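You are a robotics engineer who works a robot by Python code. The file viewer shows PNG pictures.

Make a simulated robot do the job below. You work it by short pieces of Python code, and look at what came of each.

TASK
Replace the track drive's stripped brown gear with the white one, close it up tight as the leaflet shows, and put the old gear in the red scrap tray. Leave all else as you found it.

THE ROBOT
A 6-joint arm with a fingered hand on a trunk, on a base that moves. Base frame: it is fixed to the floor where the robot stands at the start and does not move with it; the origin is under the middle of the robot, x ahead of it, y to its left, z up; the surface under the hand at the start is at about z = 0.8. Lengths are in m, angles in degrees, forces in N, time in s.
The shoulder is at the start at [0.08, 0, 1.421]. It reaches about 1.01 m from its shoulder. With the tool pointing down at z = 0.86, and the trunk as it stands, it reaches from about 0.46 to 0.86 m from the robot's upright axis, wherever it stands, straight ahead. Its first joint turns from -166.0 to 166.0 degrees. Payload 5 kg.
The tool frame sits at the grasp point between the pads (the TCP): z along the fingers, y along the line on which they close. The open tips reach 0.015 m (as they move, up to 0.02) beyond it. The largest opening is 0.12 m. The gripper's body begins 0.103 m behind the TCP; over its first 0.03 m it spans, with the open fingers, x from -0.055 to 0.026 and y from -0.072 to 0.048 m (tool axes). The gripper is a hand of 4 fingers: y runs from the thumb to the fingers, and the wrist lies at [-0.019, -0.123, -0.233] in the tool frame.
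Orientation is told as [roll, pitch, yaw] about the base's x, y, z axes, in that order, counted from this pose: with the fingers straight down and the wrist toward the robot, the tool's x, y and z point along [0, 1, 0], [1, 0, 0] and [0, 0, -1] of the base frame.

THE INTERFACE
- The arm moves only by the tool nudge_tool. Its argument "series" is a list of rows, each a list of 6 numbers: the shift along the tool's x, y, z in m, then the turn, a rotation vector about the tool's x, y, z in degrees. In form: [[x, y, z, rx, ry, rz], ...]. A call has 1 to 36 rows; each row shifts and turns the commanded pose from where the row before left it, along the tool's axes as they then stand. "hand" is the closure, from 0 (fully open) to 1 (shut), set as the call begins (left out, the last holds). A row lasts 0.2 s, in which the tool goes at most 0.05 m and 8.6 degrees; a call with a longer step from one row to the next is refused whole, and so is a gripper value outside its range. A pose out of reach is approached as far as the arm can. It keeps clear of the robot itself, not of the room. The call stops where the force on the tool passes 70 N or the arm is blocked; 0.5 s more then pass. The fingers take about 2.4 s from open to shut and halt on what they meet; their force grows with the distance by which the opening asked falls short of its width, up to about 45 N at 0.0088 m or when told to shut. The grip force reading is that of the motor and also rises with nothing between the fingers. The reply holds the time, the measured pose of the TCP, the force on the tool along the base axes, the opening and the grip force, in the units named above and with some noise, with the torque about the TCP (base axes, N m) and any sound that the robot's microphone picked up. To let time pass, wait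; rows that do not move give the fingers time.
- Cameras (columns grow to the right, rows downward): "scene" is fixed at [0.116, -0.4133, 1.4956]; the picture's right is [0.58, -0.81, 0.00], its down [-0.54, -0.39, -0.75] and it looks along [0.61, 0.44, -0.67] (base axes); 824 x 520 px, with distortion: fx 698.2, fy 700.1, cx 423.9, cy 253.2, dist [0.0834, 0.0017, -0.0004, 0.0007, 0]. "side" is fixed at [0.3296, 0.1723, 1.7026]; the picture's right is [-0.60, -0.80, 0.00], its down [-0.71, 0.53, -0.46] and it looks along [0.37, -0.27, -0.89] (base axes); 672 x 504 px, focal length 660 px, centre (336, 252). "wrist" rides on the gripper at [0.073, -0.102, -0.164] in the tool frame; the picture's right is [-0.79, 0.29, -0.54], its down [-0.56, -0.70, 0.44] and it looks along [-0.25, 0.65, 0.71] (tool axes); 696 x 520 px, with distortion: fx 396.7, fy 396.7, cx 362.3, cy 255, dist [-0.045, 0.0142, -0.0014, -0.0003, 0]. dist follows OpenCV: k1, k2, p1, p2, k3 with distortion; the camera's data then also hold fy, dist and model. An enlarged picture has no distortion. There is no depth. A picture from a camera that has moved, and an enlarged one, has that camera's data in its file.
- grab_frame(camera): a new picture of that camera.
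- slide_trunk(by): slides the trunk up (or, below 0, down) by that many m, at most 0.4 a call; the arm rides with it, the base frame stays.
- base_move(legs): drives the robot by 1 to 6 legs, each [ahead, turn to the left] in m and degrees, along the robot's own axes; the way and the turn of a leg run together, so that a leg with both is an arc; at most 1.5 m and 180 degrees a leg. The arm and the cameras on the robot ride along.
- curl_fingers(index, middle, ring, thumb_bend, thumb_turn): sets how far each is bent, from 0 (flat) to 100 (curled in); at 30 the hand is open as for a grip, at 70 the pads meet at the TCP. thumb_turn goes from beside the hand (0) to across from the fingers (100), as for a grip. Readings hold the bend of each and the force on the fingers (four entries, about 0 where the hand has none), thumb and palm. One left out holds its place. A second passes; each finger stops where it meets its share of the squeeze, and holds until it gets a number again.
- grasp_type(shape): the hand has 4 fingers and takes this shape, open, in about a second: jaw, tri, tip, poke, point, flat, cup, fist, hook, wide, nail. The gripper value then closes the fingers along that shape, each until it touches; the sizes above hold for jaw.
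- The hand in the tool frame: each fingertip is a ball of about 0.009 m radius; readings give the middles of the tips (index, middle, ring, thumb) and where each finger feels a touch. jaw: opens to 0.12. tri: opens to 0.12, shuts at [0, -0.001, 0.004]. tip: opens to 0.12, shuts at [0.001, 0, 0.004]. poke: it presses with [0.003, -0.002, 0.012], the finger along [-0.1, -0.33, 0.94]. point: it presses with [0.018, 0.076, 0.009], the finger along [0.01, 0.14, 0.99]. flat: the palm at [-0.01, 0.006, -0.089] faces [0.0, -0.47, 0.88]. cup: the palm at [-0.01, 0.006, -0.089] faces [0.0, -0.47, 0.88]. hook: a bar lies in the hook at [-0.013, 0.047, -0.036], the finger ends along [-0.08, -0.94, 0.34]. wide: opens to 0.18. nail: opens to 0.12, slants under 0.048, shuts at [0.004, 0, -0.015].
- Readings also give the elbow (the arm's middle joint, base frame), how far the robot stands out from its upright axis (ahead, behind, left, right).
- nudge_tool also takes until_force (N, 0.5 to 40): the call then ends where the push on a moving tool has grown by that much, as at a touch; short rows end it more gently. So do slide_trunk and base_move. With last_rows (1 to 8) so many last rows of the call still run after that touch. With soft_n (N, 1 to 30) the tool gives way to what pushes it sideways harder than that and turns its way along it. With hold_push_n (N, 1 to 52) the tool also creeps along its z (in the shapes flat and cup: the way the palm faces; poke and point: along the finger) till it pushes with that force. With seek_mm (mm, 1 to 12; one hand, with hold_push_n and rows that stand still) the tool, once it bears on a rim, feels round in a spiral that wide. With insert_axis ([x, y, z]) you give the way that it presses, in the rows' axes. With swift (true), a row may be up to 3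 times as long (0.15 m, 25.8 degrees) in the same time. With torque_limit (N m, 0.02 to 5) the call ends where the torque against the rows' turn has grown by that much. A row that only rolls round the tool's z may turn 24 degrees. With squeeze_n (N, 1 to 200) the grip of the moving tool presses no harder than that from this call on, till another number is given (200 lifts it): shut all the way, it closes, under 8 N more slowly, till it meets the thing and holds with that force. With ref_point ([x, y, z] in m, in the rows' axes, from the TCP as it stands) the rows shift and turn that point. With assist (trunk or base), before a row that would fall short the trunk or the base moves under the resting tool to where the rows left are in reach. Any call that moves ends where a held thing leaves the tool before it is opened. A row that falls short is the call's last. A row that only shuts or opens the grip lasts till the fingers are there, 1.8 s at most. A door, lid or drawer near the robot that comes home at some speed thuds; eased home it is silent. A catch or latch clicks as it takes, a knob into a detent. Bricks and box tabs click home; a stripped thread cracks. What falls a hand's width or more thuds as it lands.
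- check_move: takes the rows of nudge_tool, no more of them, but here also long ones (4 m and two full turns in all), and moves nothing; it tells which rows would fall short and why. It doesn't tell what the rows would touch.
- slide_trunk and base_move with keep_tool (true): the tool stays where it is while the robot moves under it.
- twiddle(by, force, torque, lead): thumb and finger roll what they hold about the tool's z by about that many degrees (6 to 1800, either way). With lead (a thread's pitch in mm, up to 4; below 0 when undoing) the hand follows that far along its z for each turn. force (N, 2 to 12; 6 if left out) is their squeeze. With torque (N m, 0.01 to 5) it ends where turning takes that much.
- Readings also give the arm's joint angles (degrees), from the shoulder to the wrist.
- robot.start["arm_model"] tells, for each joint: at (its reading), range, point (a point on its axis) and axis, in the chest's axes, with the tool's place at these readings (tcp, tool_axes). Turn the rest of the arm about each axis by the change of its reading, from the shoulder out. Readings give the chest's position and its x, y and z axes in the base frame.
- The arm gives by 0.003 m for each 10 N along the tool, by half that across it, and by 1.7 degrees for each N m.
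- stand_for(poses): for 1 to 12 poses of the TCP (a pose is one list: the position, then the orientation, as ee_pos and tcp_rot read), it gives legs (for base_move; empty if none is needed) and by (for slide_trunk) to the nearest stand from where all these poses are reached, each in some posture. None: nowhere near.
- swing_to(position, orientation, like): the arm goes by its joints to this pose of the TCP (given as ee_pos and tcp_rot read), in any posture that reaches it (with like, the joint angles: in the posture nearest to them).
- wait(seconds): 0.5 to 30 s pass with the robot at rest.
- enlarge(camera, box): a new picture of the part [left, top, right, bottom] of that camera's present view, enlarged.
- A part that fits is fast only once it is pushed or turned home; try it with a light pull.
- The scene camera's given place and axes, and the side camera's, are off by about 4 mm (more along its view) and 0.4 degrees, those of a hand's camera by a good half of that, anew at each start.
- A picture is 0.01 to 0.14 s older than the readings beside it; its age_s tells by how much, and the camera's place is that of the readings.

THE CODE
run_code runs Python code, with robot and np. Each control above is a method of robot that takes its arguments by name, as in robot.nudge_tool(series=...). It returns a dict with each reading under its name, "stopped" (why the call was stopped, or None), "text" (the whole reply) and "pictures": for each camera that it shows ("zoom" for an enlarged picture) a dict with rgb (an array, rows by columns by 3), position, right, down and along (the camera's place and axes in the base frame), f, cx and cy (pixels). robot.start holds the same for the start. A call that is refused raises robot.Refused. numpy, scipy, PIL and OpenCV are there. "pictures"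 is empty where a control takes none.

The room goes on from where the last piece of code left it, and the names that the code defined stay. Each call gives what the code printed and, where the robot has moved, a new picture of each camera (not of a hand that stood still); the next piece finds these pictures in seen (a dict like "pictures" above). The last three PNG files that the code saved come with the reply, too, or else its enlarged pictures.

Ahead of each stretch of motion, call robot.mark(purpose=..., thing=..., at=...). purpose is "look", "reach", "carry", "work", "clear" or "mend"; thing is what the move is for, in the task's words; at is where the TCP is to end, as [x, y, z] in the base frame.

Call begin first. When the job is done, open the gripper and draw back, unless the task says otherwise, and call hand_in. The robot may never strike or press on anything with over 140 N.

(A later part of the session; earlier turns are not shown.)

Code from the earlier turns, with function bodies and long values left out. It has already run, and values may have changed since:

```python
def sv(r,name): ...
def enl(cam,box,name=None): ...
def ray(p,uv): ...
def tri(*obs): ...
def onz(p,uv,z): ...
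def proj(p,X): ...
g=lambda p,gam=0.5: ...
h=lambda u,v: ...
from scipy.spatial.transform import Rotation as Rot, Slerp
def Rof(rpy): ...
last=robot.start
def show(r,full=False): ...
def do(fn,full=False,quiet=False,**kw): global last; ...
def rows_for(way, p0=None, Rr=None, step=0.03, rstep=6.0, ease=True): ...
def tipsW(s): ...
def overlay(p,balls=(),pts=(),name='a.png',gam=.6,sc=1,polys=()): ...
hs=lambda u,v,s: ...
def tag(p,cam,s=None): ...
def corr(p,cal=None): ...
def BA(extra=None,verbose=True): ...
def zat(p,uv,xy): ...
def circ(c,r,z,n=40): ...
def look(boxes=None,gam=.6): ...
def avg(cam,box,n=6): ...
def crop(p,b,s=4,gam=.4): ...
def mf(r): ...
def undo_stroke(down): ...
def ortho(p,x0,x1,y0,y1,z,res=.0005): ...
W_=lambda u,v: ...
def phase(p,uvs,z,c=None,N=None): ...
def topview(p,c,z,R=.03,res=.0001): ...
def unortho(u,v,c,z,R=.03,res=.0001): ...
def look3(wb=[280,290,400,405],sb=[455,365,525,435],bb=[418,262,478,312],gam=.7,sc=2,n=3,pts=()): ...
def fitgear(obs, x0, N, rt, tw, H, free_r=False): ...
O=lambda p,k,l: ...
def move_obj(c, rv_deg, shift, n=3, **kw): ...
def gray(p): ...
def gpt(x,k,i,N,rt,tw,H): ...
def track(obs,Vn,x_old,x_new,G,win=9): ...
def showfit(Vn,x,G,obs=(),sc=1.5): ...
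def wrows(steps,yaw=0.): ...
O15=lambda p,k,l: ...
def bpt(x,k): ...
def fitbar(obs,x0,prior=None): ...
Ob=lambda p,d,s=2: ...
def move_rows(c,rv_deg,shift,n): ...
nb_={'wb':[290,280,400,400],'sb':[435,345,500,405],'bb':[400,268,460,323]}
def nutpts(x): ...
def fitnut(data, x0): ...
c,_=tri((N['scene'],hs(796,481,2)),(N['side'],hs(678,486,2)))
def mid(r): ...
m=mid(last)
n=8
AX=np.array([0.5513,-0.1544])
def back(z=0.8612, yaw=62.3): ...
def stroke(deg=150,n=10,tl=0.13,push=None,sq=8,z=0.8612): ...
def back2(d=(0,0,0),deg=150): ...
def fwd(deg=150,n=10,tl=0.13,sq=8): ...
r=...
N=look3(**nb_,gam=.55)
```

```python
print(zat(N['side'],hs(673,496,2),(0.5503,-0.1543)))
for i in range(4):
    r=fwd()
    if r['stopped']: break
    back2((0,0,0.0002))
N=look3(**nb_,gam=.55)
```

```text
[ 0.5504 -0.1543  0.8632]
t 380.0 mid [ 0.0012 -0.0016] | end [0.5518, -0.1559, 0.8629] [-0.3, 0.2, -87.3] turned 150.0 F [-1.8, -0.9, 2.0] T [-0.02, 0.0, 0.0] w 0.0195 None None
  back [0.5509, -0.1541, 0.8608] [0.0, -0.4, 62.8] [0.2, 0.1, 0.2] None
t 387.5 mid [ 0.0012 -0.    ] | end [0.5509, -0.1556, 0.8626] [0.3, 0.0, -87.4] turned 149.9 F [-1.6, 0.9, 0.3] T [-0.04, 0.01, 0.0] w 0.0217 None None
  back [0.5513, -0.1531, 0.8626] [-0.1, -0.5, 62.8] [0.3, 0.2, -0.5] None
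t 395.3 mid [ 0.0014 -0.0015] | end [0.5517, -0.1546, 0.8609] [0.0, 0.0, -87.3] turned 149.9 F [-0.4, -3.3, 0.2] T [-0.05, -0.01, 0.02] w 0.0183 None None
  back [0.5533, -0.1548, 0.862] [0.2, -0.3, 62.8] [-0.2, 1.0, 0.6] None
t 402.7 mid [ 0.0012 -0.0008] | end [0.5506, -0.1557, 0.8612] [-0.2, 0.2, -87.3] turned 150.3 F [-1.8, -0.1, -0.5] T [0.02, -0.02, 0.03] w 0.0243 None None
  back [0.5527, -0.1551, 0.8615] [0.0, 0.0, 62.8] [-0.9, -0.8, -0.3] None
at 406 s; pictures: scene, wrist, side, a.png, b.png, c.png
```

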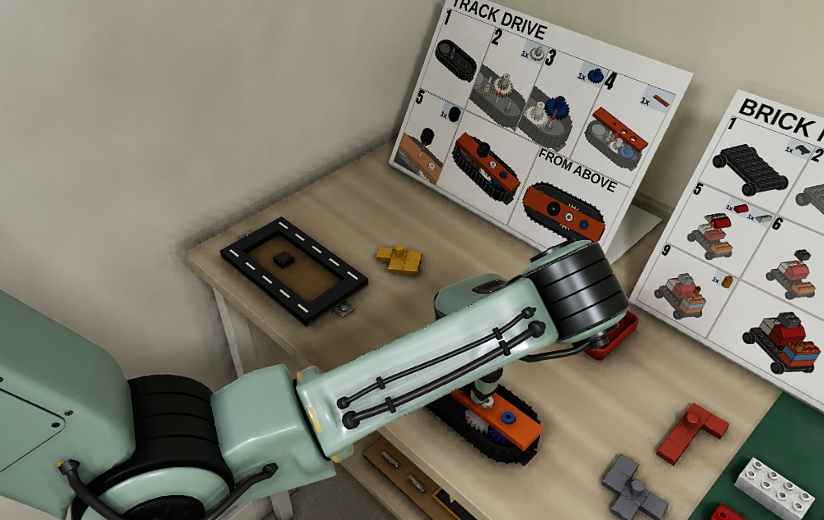

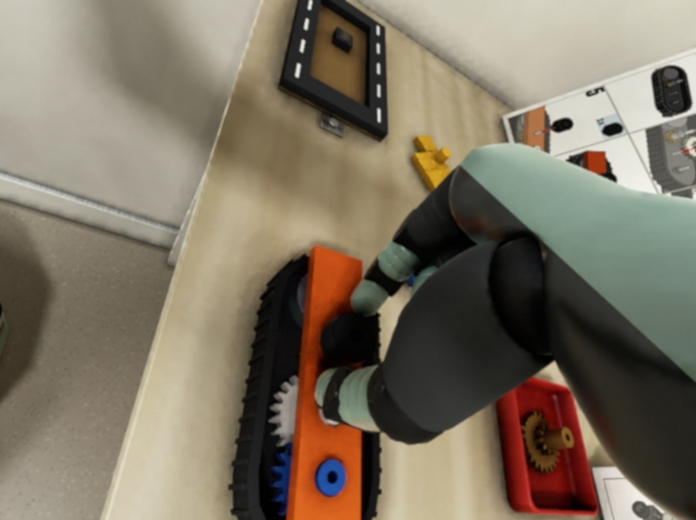

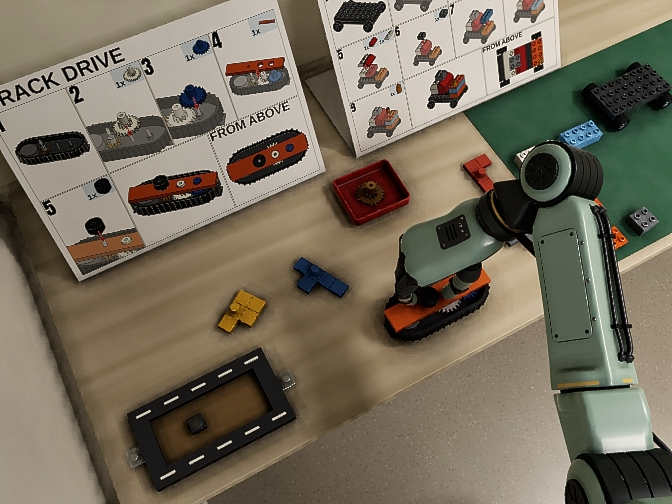

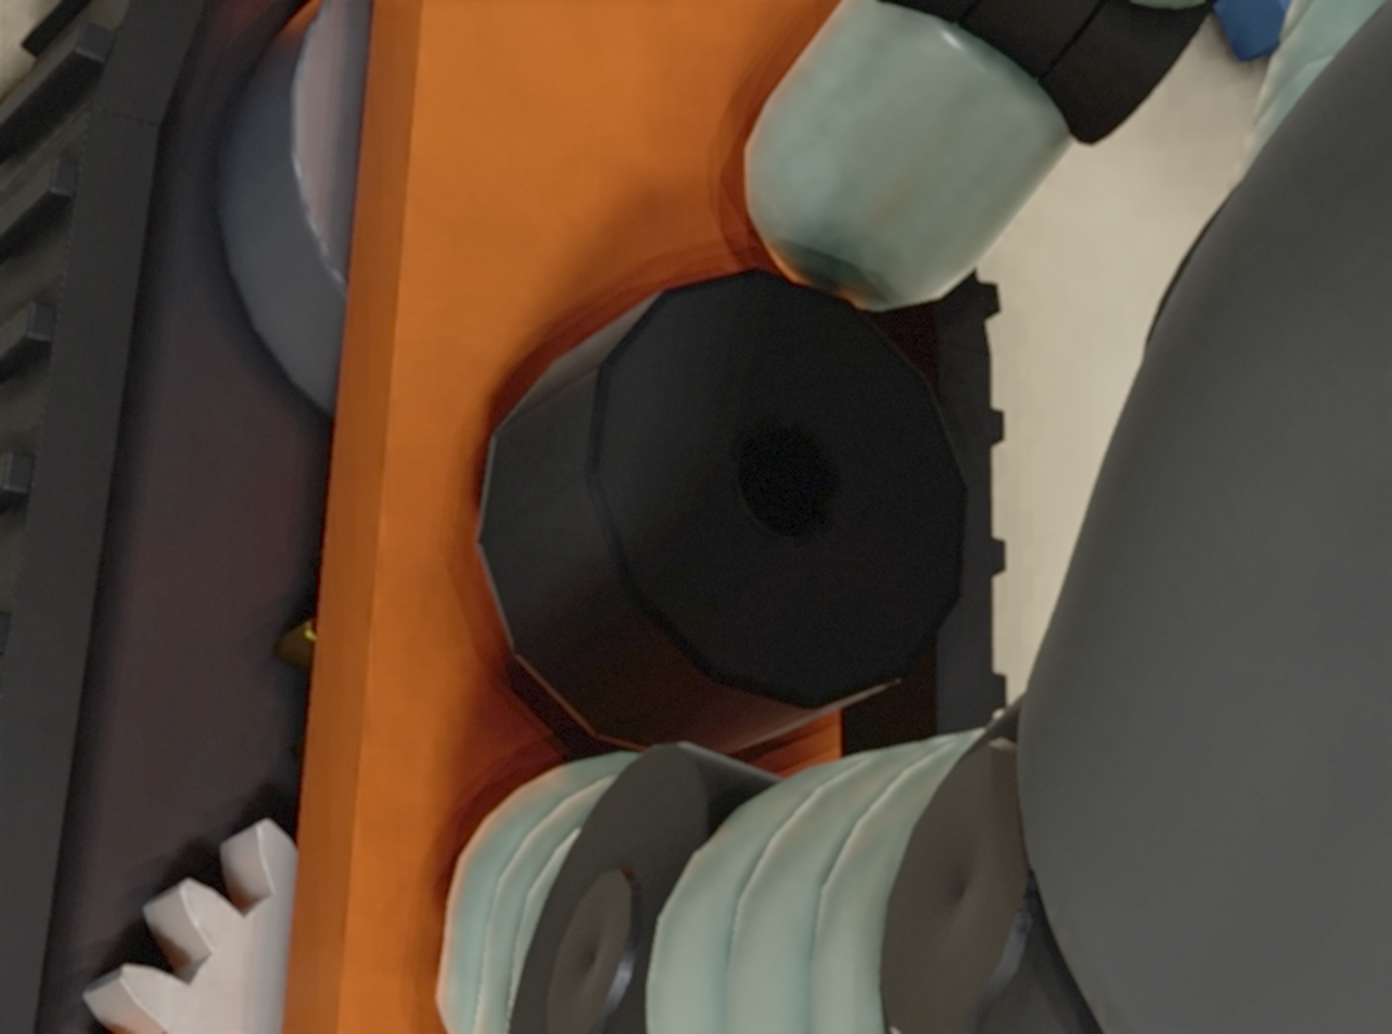

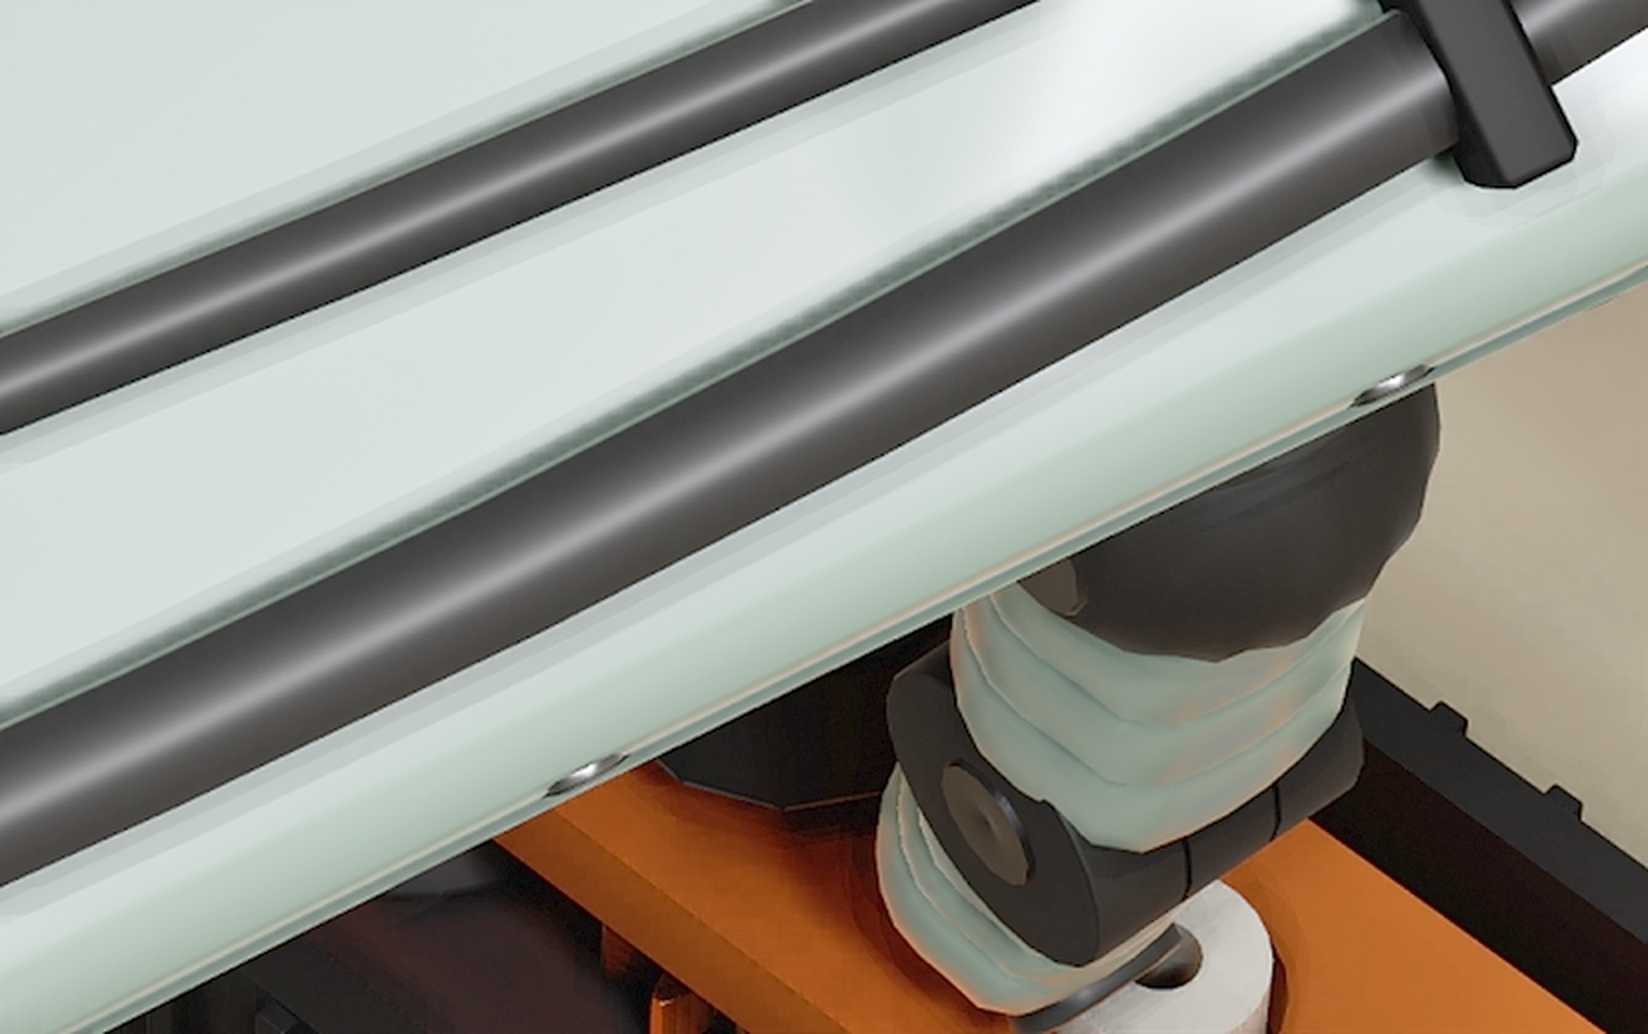

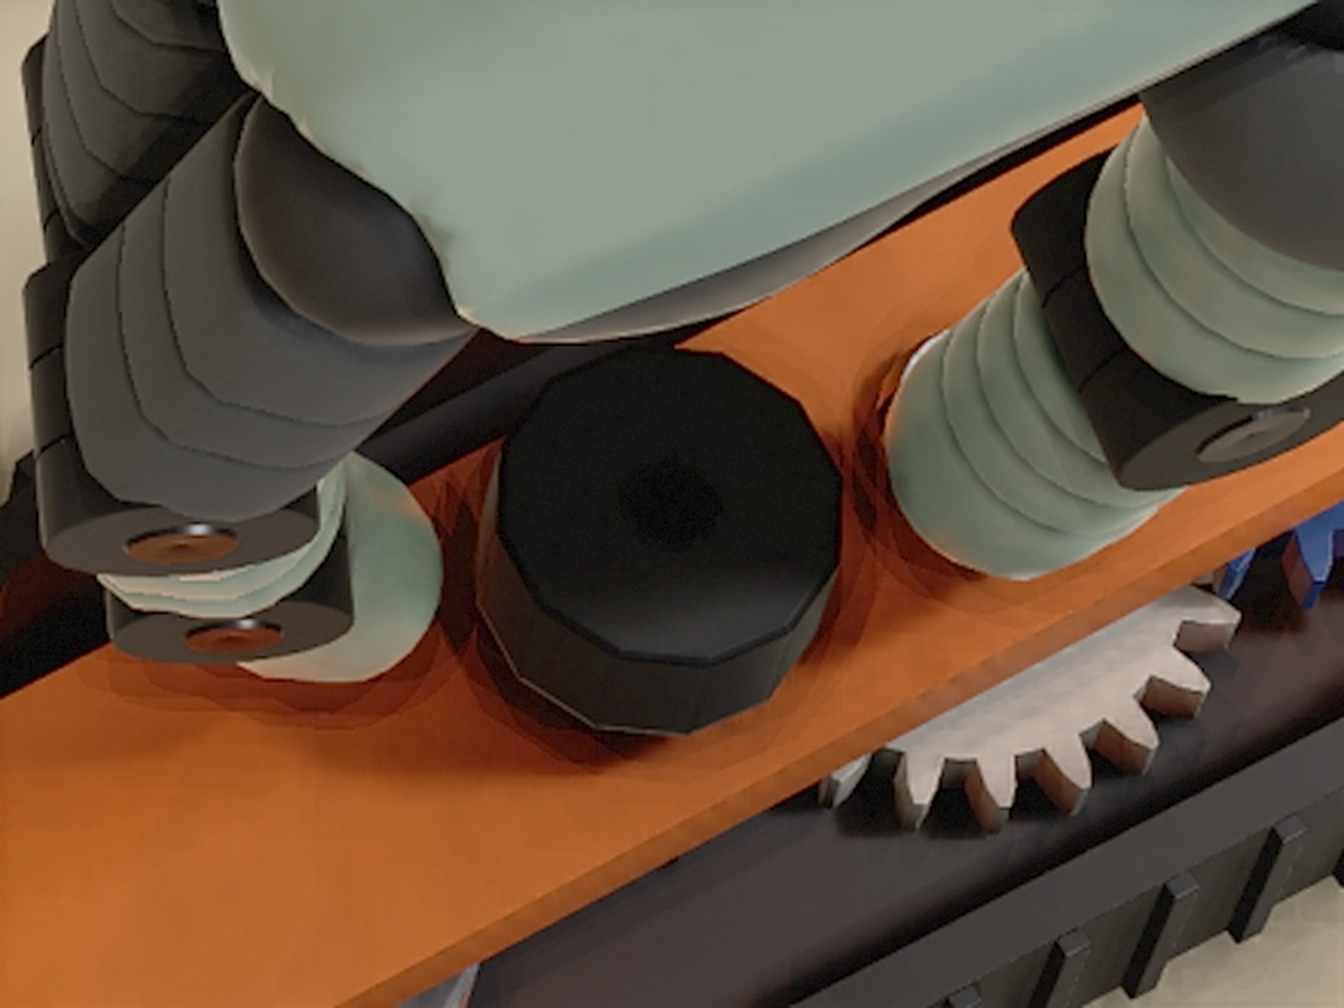

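```python
print(zat(N['side'],hs(670,504,2),(0.5503,-0.1543)))
r=fwd(n=15,tl=0.12,sq=12);print(r['text'])
N=look3(**nb_,gam=.55)
```

```text
[ 0.5504 -0.1542  0.8617]
t 410.8 mid [ 0.0006 -0.0003] | end [0.5501, -0.1536, 0.8627] [-0.2, 0.4, -87.3] turned 149.9 F [-3.7, -0.3, 1.1] T [0.04, 0.01, 0.06] w 0.0197 None None
time_s: 410.8
ee_pos: [0.5501, -0.1536, 0.8627]
tcp_rot: [-0.2, 0.4, -87.3]
force: [-3.7, -0.3, 1.1]
wrist_torque: [0.04, 0.01, 0.06]
gripper_width: 0.0197
finger_force: 11.7
shape: tip
bend: [62.0, 100.0, 100.0, 63.0, 100.0]
finger forces: [11.0, 0.0, 0.0, 0.0, 11.9, 0.0]
fingertips: [[0.0009, 0.0194, 0.0044], [-0.0106, -0.003, -0.0704], [-0.0329, -0.0046, -0.0783], [0.0001, -0.0213, 0.0028]]
touch: [[0.0013, 0.0133, 0.0047], -, -, [-0.0006, -0.015, 0.004]]
joint angles: [4.4, 10.4, 0.0, 97.4, -37.1, -100.2, 73.6]
elbow: [0.1897, -0.0066, 1.0268]
joints allow a turn about the tool's z of: [30.0, -170.0]
trunk travel left (down, up): [-0.7, 0.14]
robot x, y, heading: [0.0018, 0.001, -0.0]
stands out: [0.635, 0.296, 0.338, 0.338]
chest position: [-0.0004, 0.0009, 1.4214]
chest axes: [[1.0, 0.0, 0.0005], [0.0, 1.0, -0.0001], [-0.0005, 0.0001, 1.0]]
at 411 s; pictures: scene, wrist, side, a.png, b.png, c.png
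```

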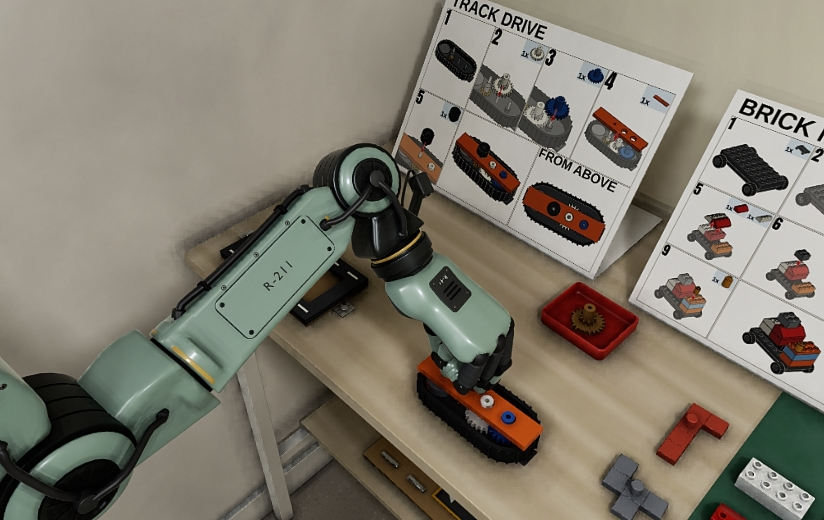

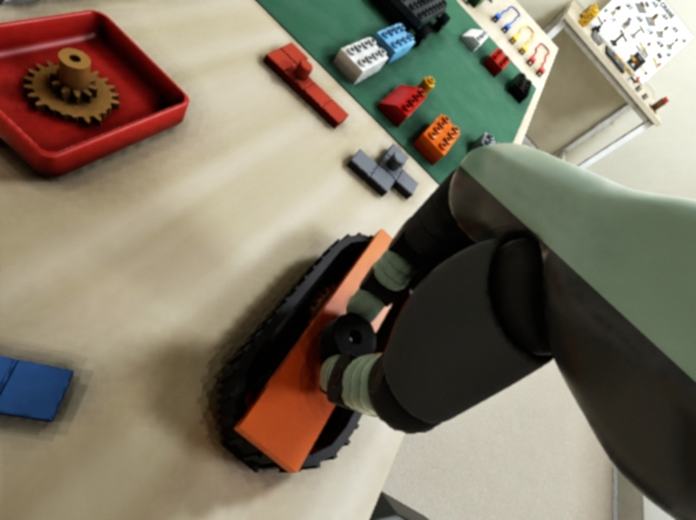

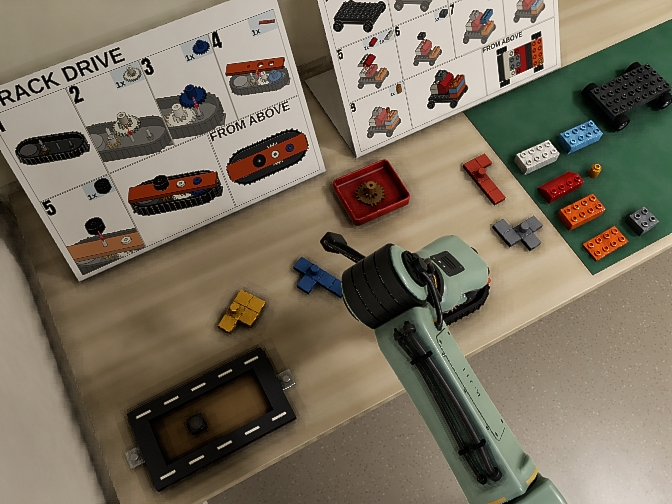

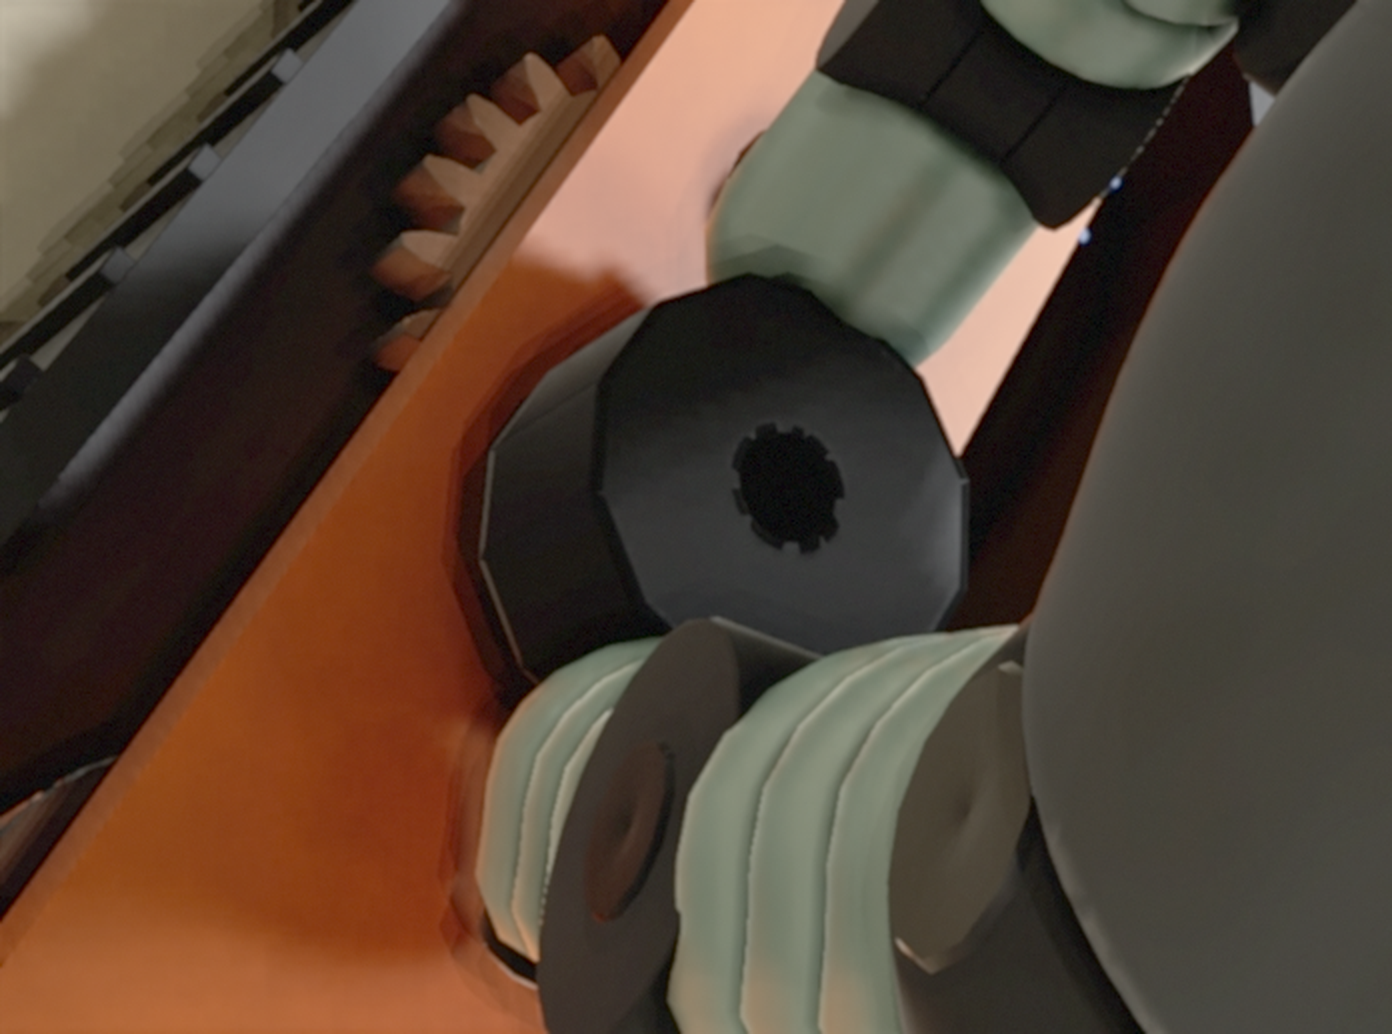

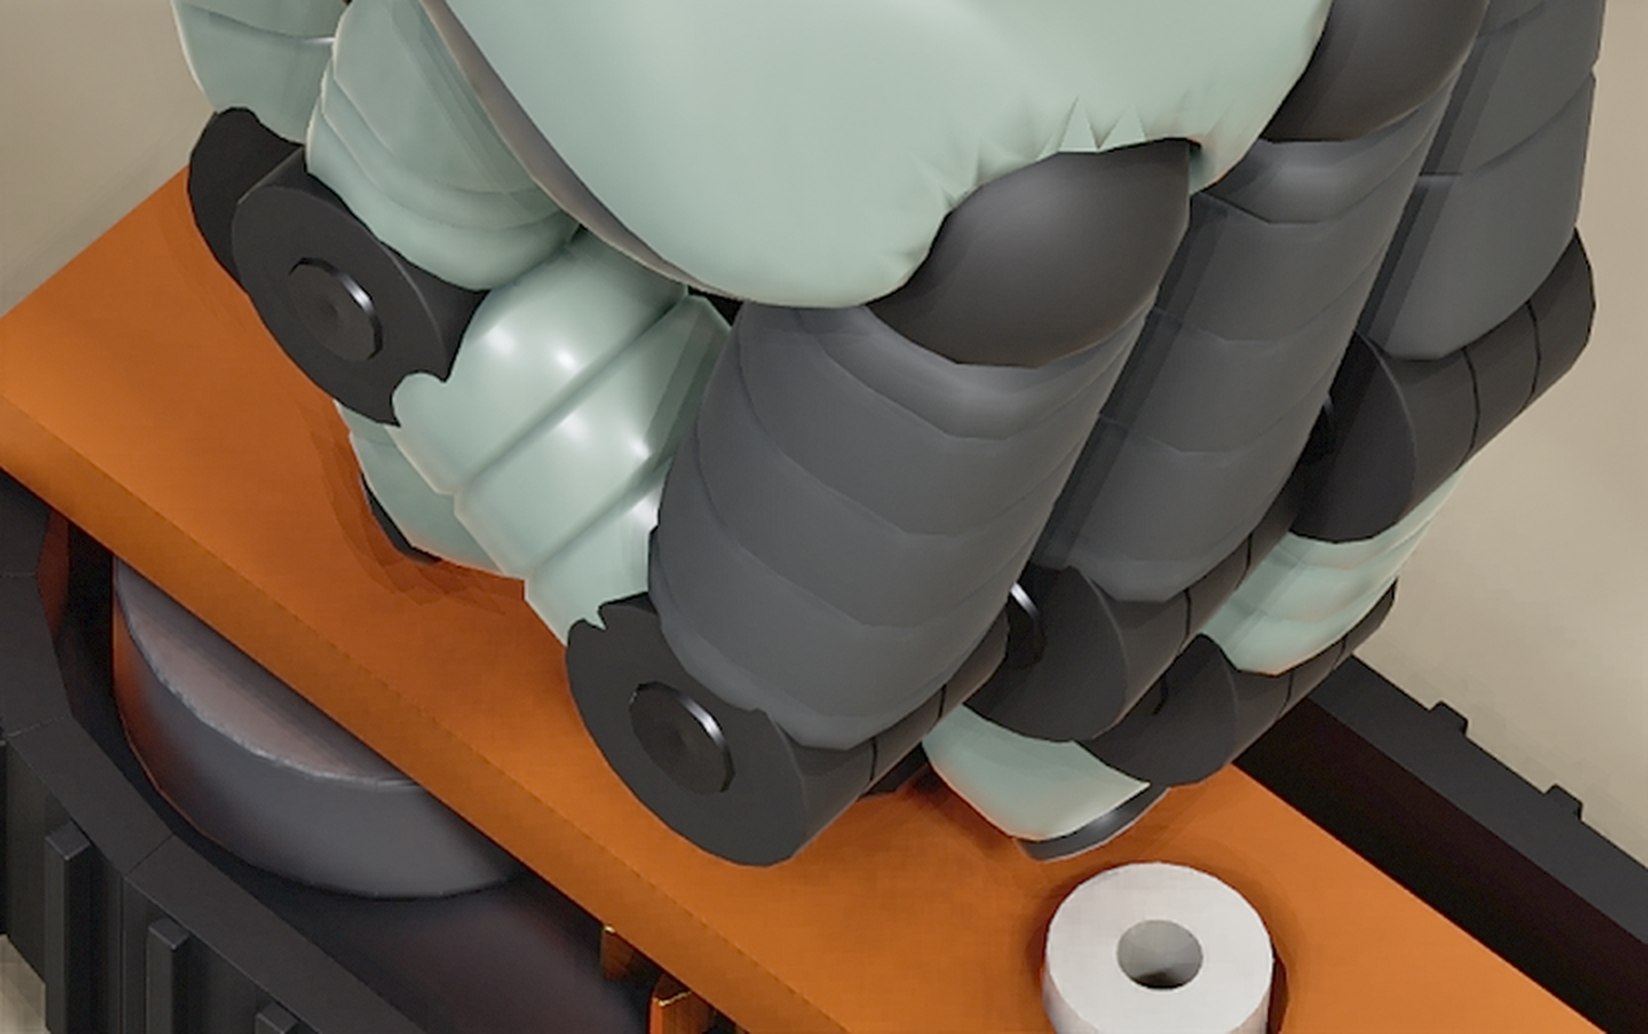

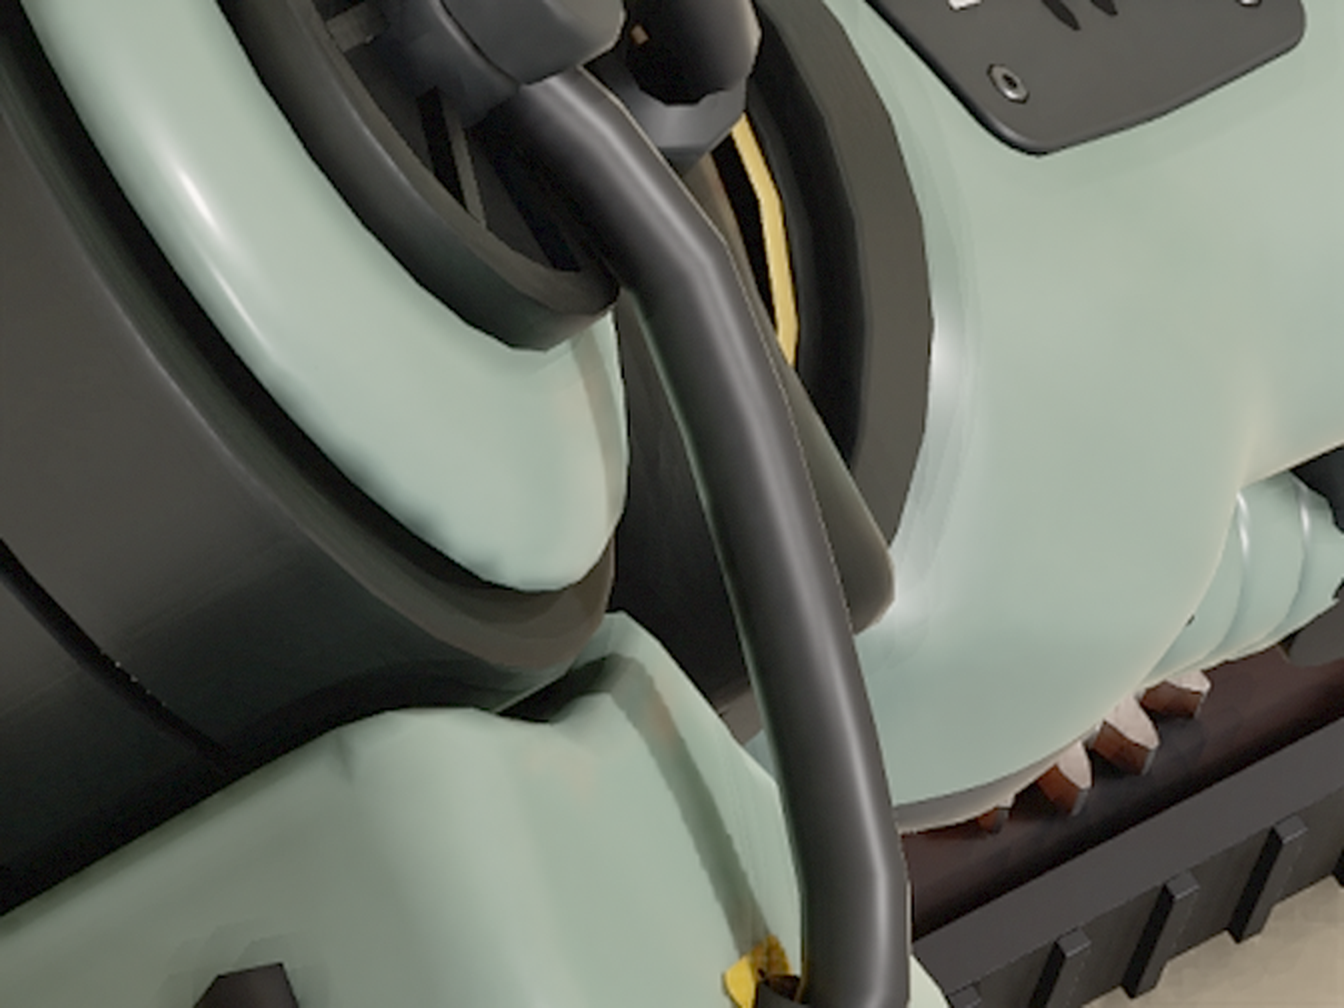

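```python
back2((0.0003,-0.0003,-0.001))
N0=look3(**nb_,gam=.55)
r=fwd(n=18,tl=0.12,sq=12);print(r['text'])
N=look3(**nb_,gam=.55)
```

```text
back [0.5526, -0.1543, 0.8594] [0.2, -0.2, 62.5] [0.0, -0.4, 0.3] None
t 421.0 mid [ 0.0013 -0.0004] | end [0.5517, -0.1553, 0.8597] [0.2, 0.0, -79.1] turned 141.6 F [-0.3, -0.1, 0.3] T [-0.01, 0.0, 0.15] w 0.0212 stopped in row 18: the torque grew by the amount asked; the commanded pose is now the measured one None
time_s: 421.0
ee_pos: [0.5517, -0.1553, 0.8597]
tcp_rot: [0.2, 0.0, -79.1]
force: [-0.3, -0.1, 0.3]
wrist_torque: [-0.01, 0.0, 0.15]
gripper_width: 0.0212
finger_force: 12.0
shape: tip
bend: [63.0, 100.0, 100.0, 62.0, 100.0]
finger forces: [12.5, 0.0, 0.0, 0.0, 12.8, 0.0]
fingertips: [[0.0024, 0.0186, 0.005], [-0.0109, -0.0029, -0.0691], [-0.0334, -0.0054, -0.0783], [-0.0021, -0.0214, 0.0029]]
touch: [[-0.0003, 0.0118, 0.0061], -, -, [-0.0002, -0.0142, 0.0034]]
joint angles: [5.2, 8.0, 0.0, 100.4, -35.3, -95.1, 66.4]
elbow: [0.1777, -0.0057, 1.0206]
joints allow a turn about the tool's z of: [30.0, -170.0]
trunk travel left (down, up): [-0.7, 0.14]
robot x, y, heading: [0.0018, 0.001, -0.0]
stands out: [0.618, 0.296, 0.338, 0.338]
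chest position: [0.0006, -0.0007, 1.4203]
chest axes: [[1.0, 0.0, 0.0], [0.0, 1.0, 0.0001], [0.0, -0.0001, 1.0]]
stopped in row 18: the torque grew by the amount asked; the commanded pose is now the measured one
at 421 s; pictures: scene, wrist, side, a.png, b.png, c.png
```

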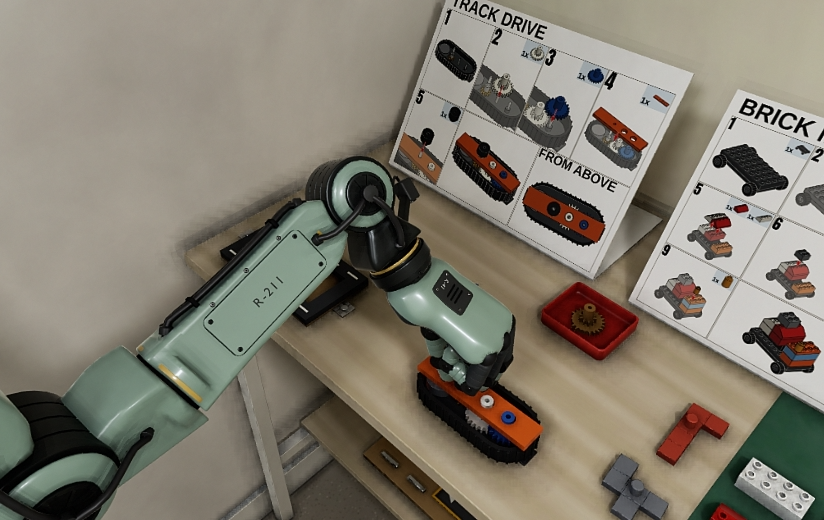

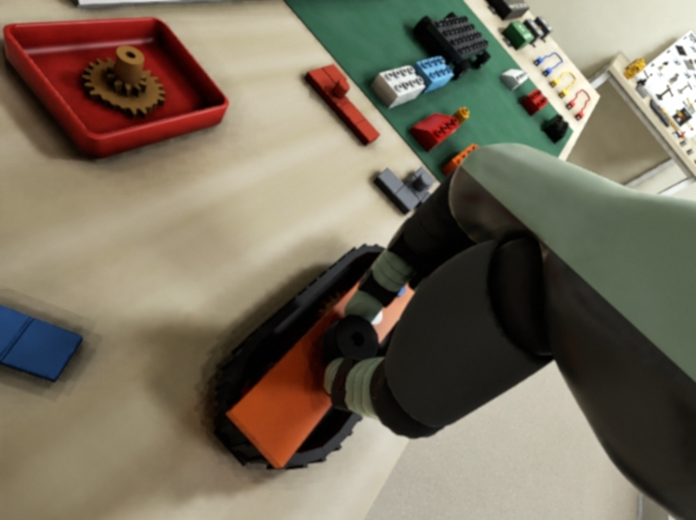

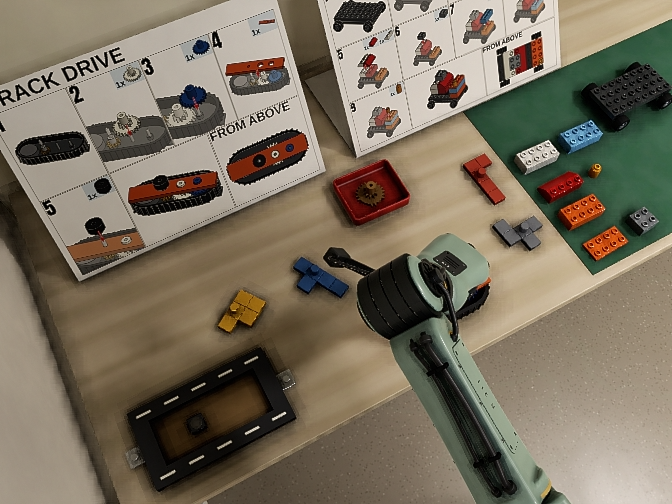

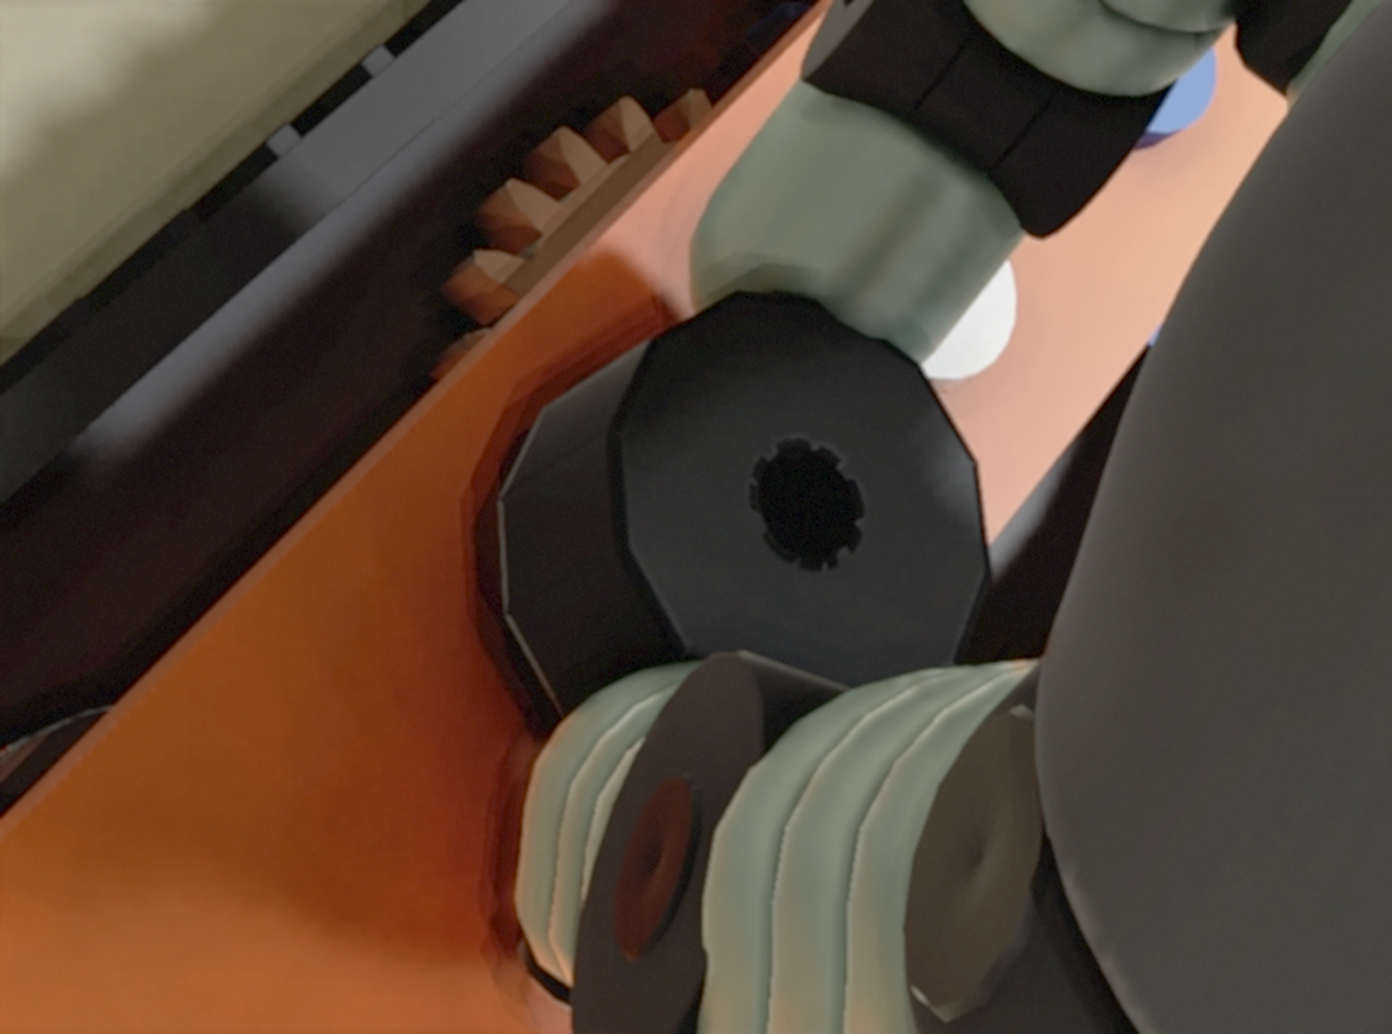

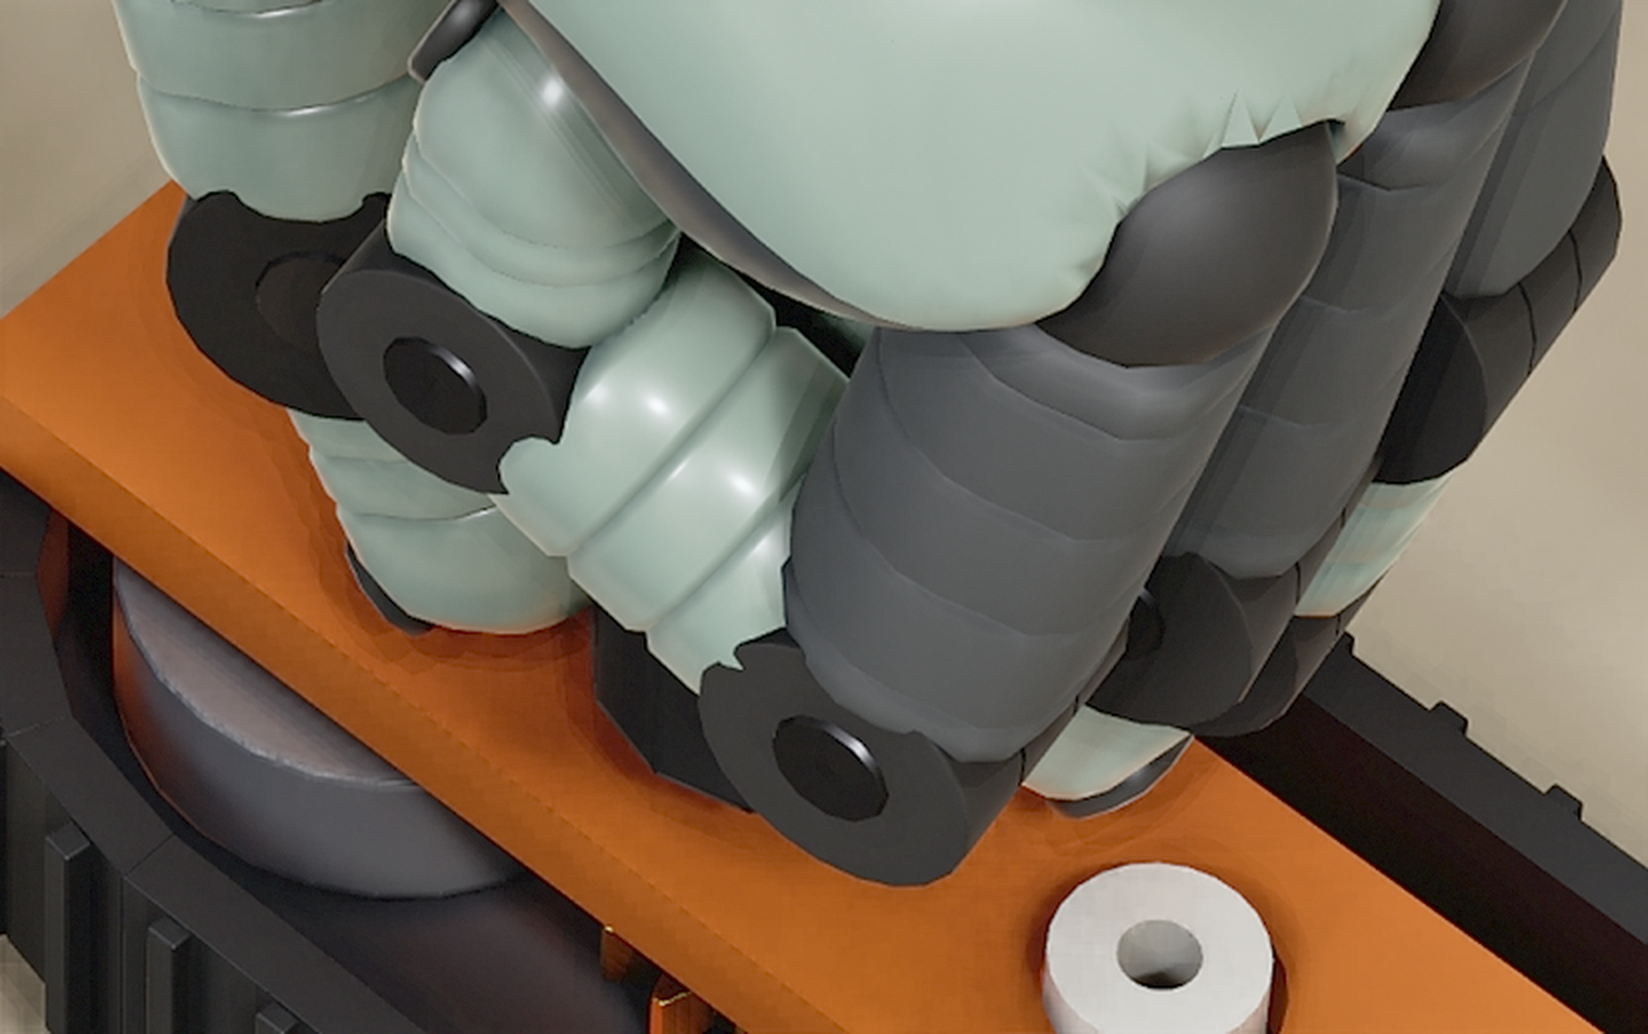

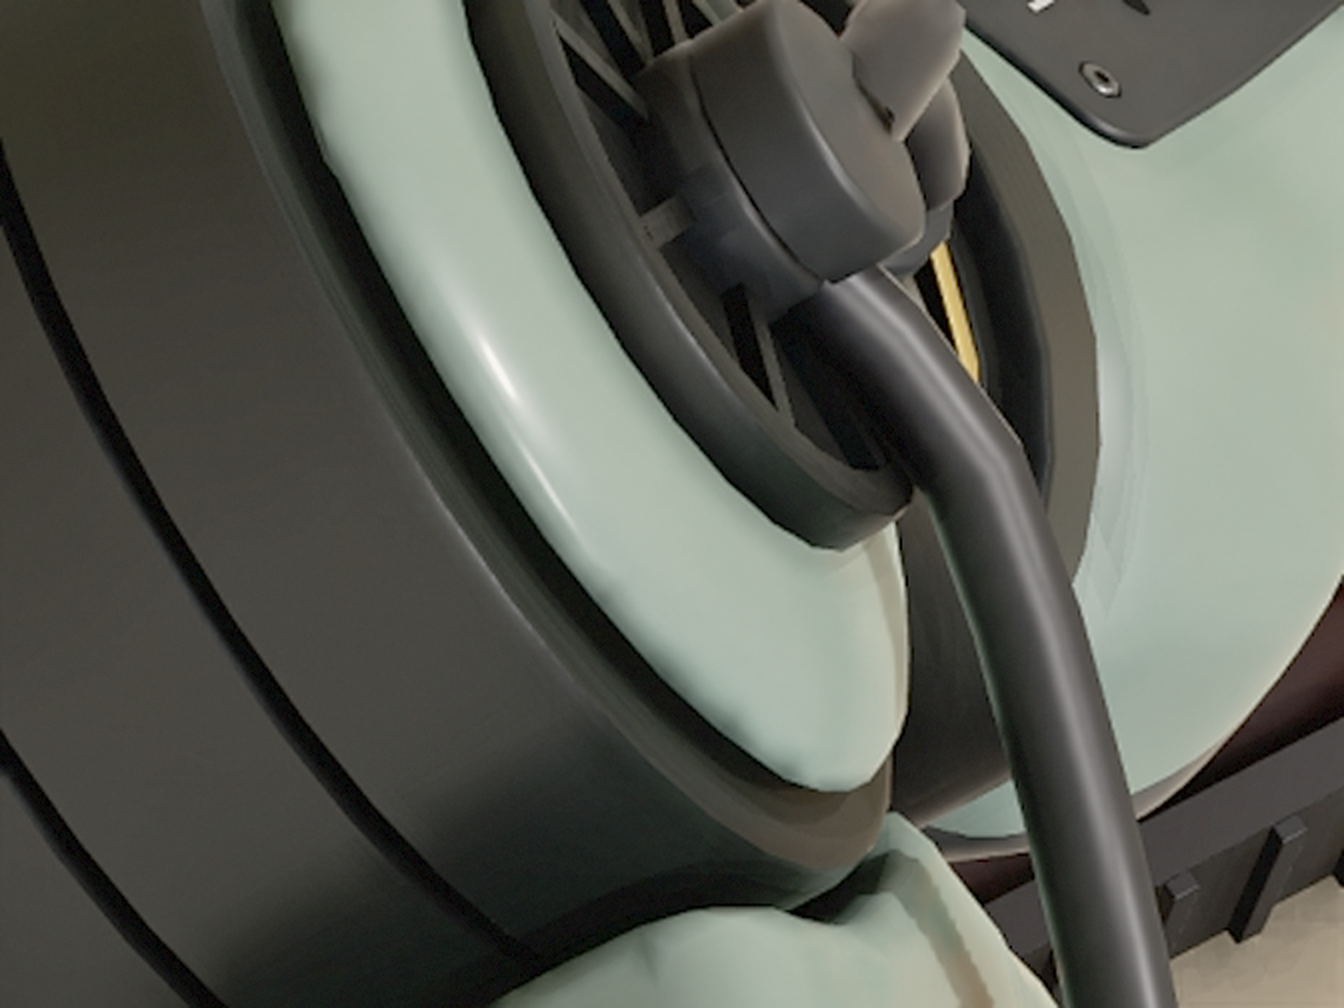

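```python
N1=N
r=do('nudge_tool',series=[[0,0,0,0,0,2]]*6,hand=1,squeeze_n=16,torque_limit=0.1,full=True)
N=look3(**nb_,gam=.55)
```

```text
stopped=None | time_s=423.4 | ee_pos=[0.5512, -0.1554, 0.8597] | tcp_rot=[0.0, 0.2, -90.6] | force=[-0.4, 0.0, -1.8] | wrist_torque=[-0.03, -0.02, 0.31] | gripper_width=0.0215 | finger_force=16.1
time_s: 423.4
ee_pos: [0.5512, -0.1554, 0.8597]
tcp_rot: [0.0, 0.2, -90.6]
force: [-0.4, 0.0, -1.8]
wrist_torque: [-0.03, -0.02, 0.31]
gripper_width: 0.0215
finger_force: 16.1
shape: tip
bend: [64.0, 100.0, 100.0, 62.0, 100.0]
finger forces: [16.7, 0.0, 0.1, 0.1, 17.6, 0.0]
fingertips: [[0.0024, 0.0186, 0.005], [-0.0109, -0.0029, -0.0691], [-0.0334, -0.0054, -0.0783], [-0.0021, -0.0214, 0.0029]]
touch: [[-0.0002, 0.0117, 0.0043], -, -, [0.0008, -0.016, 0.0031]]
joint angles: [4.1, 11.3, 0.0, 96.0, -37.7, -101.6, 76.6]
elbow: [0.1982, -0.0085, 1.0307]
joints allow a turn about the tool's z of: [20.0, -180.0]
trunk travel left (down, up): [-0.7, 0.14]
robot x, y, heading: [0.0018, 0.001, -0.0]
stands out: [0.643, 0.296, 0.338, 0.338]
chest position: [0.0008, -0.0006, 1.4203]
chest axes: [[1.0, 0.0, -0.0001], [0.0, 1.0, 0.0], [0.0001, 0.0, 1.0]]
at 423 s; pictures: scene, wrist, side, a.png, b.png, c.png
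```

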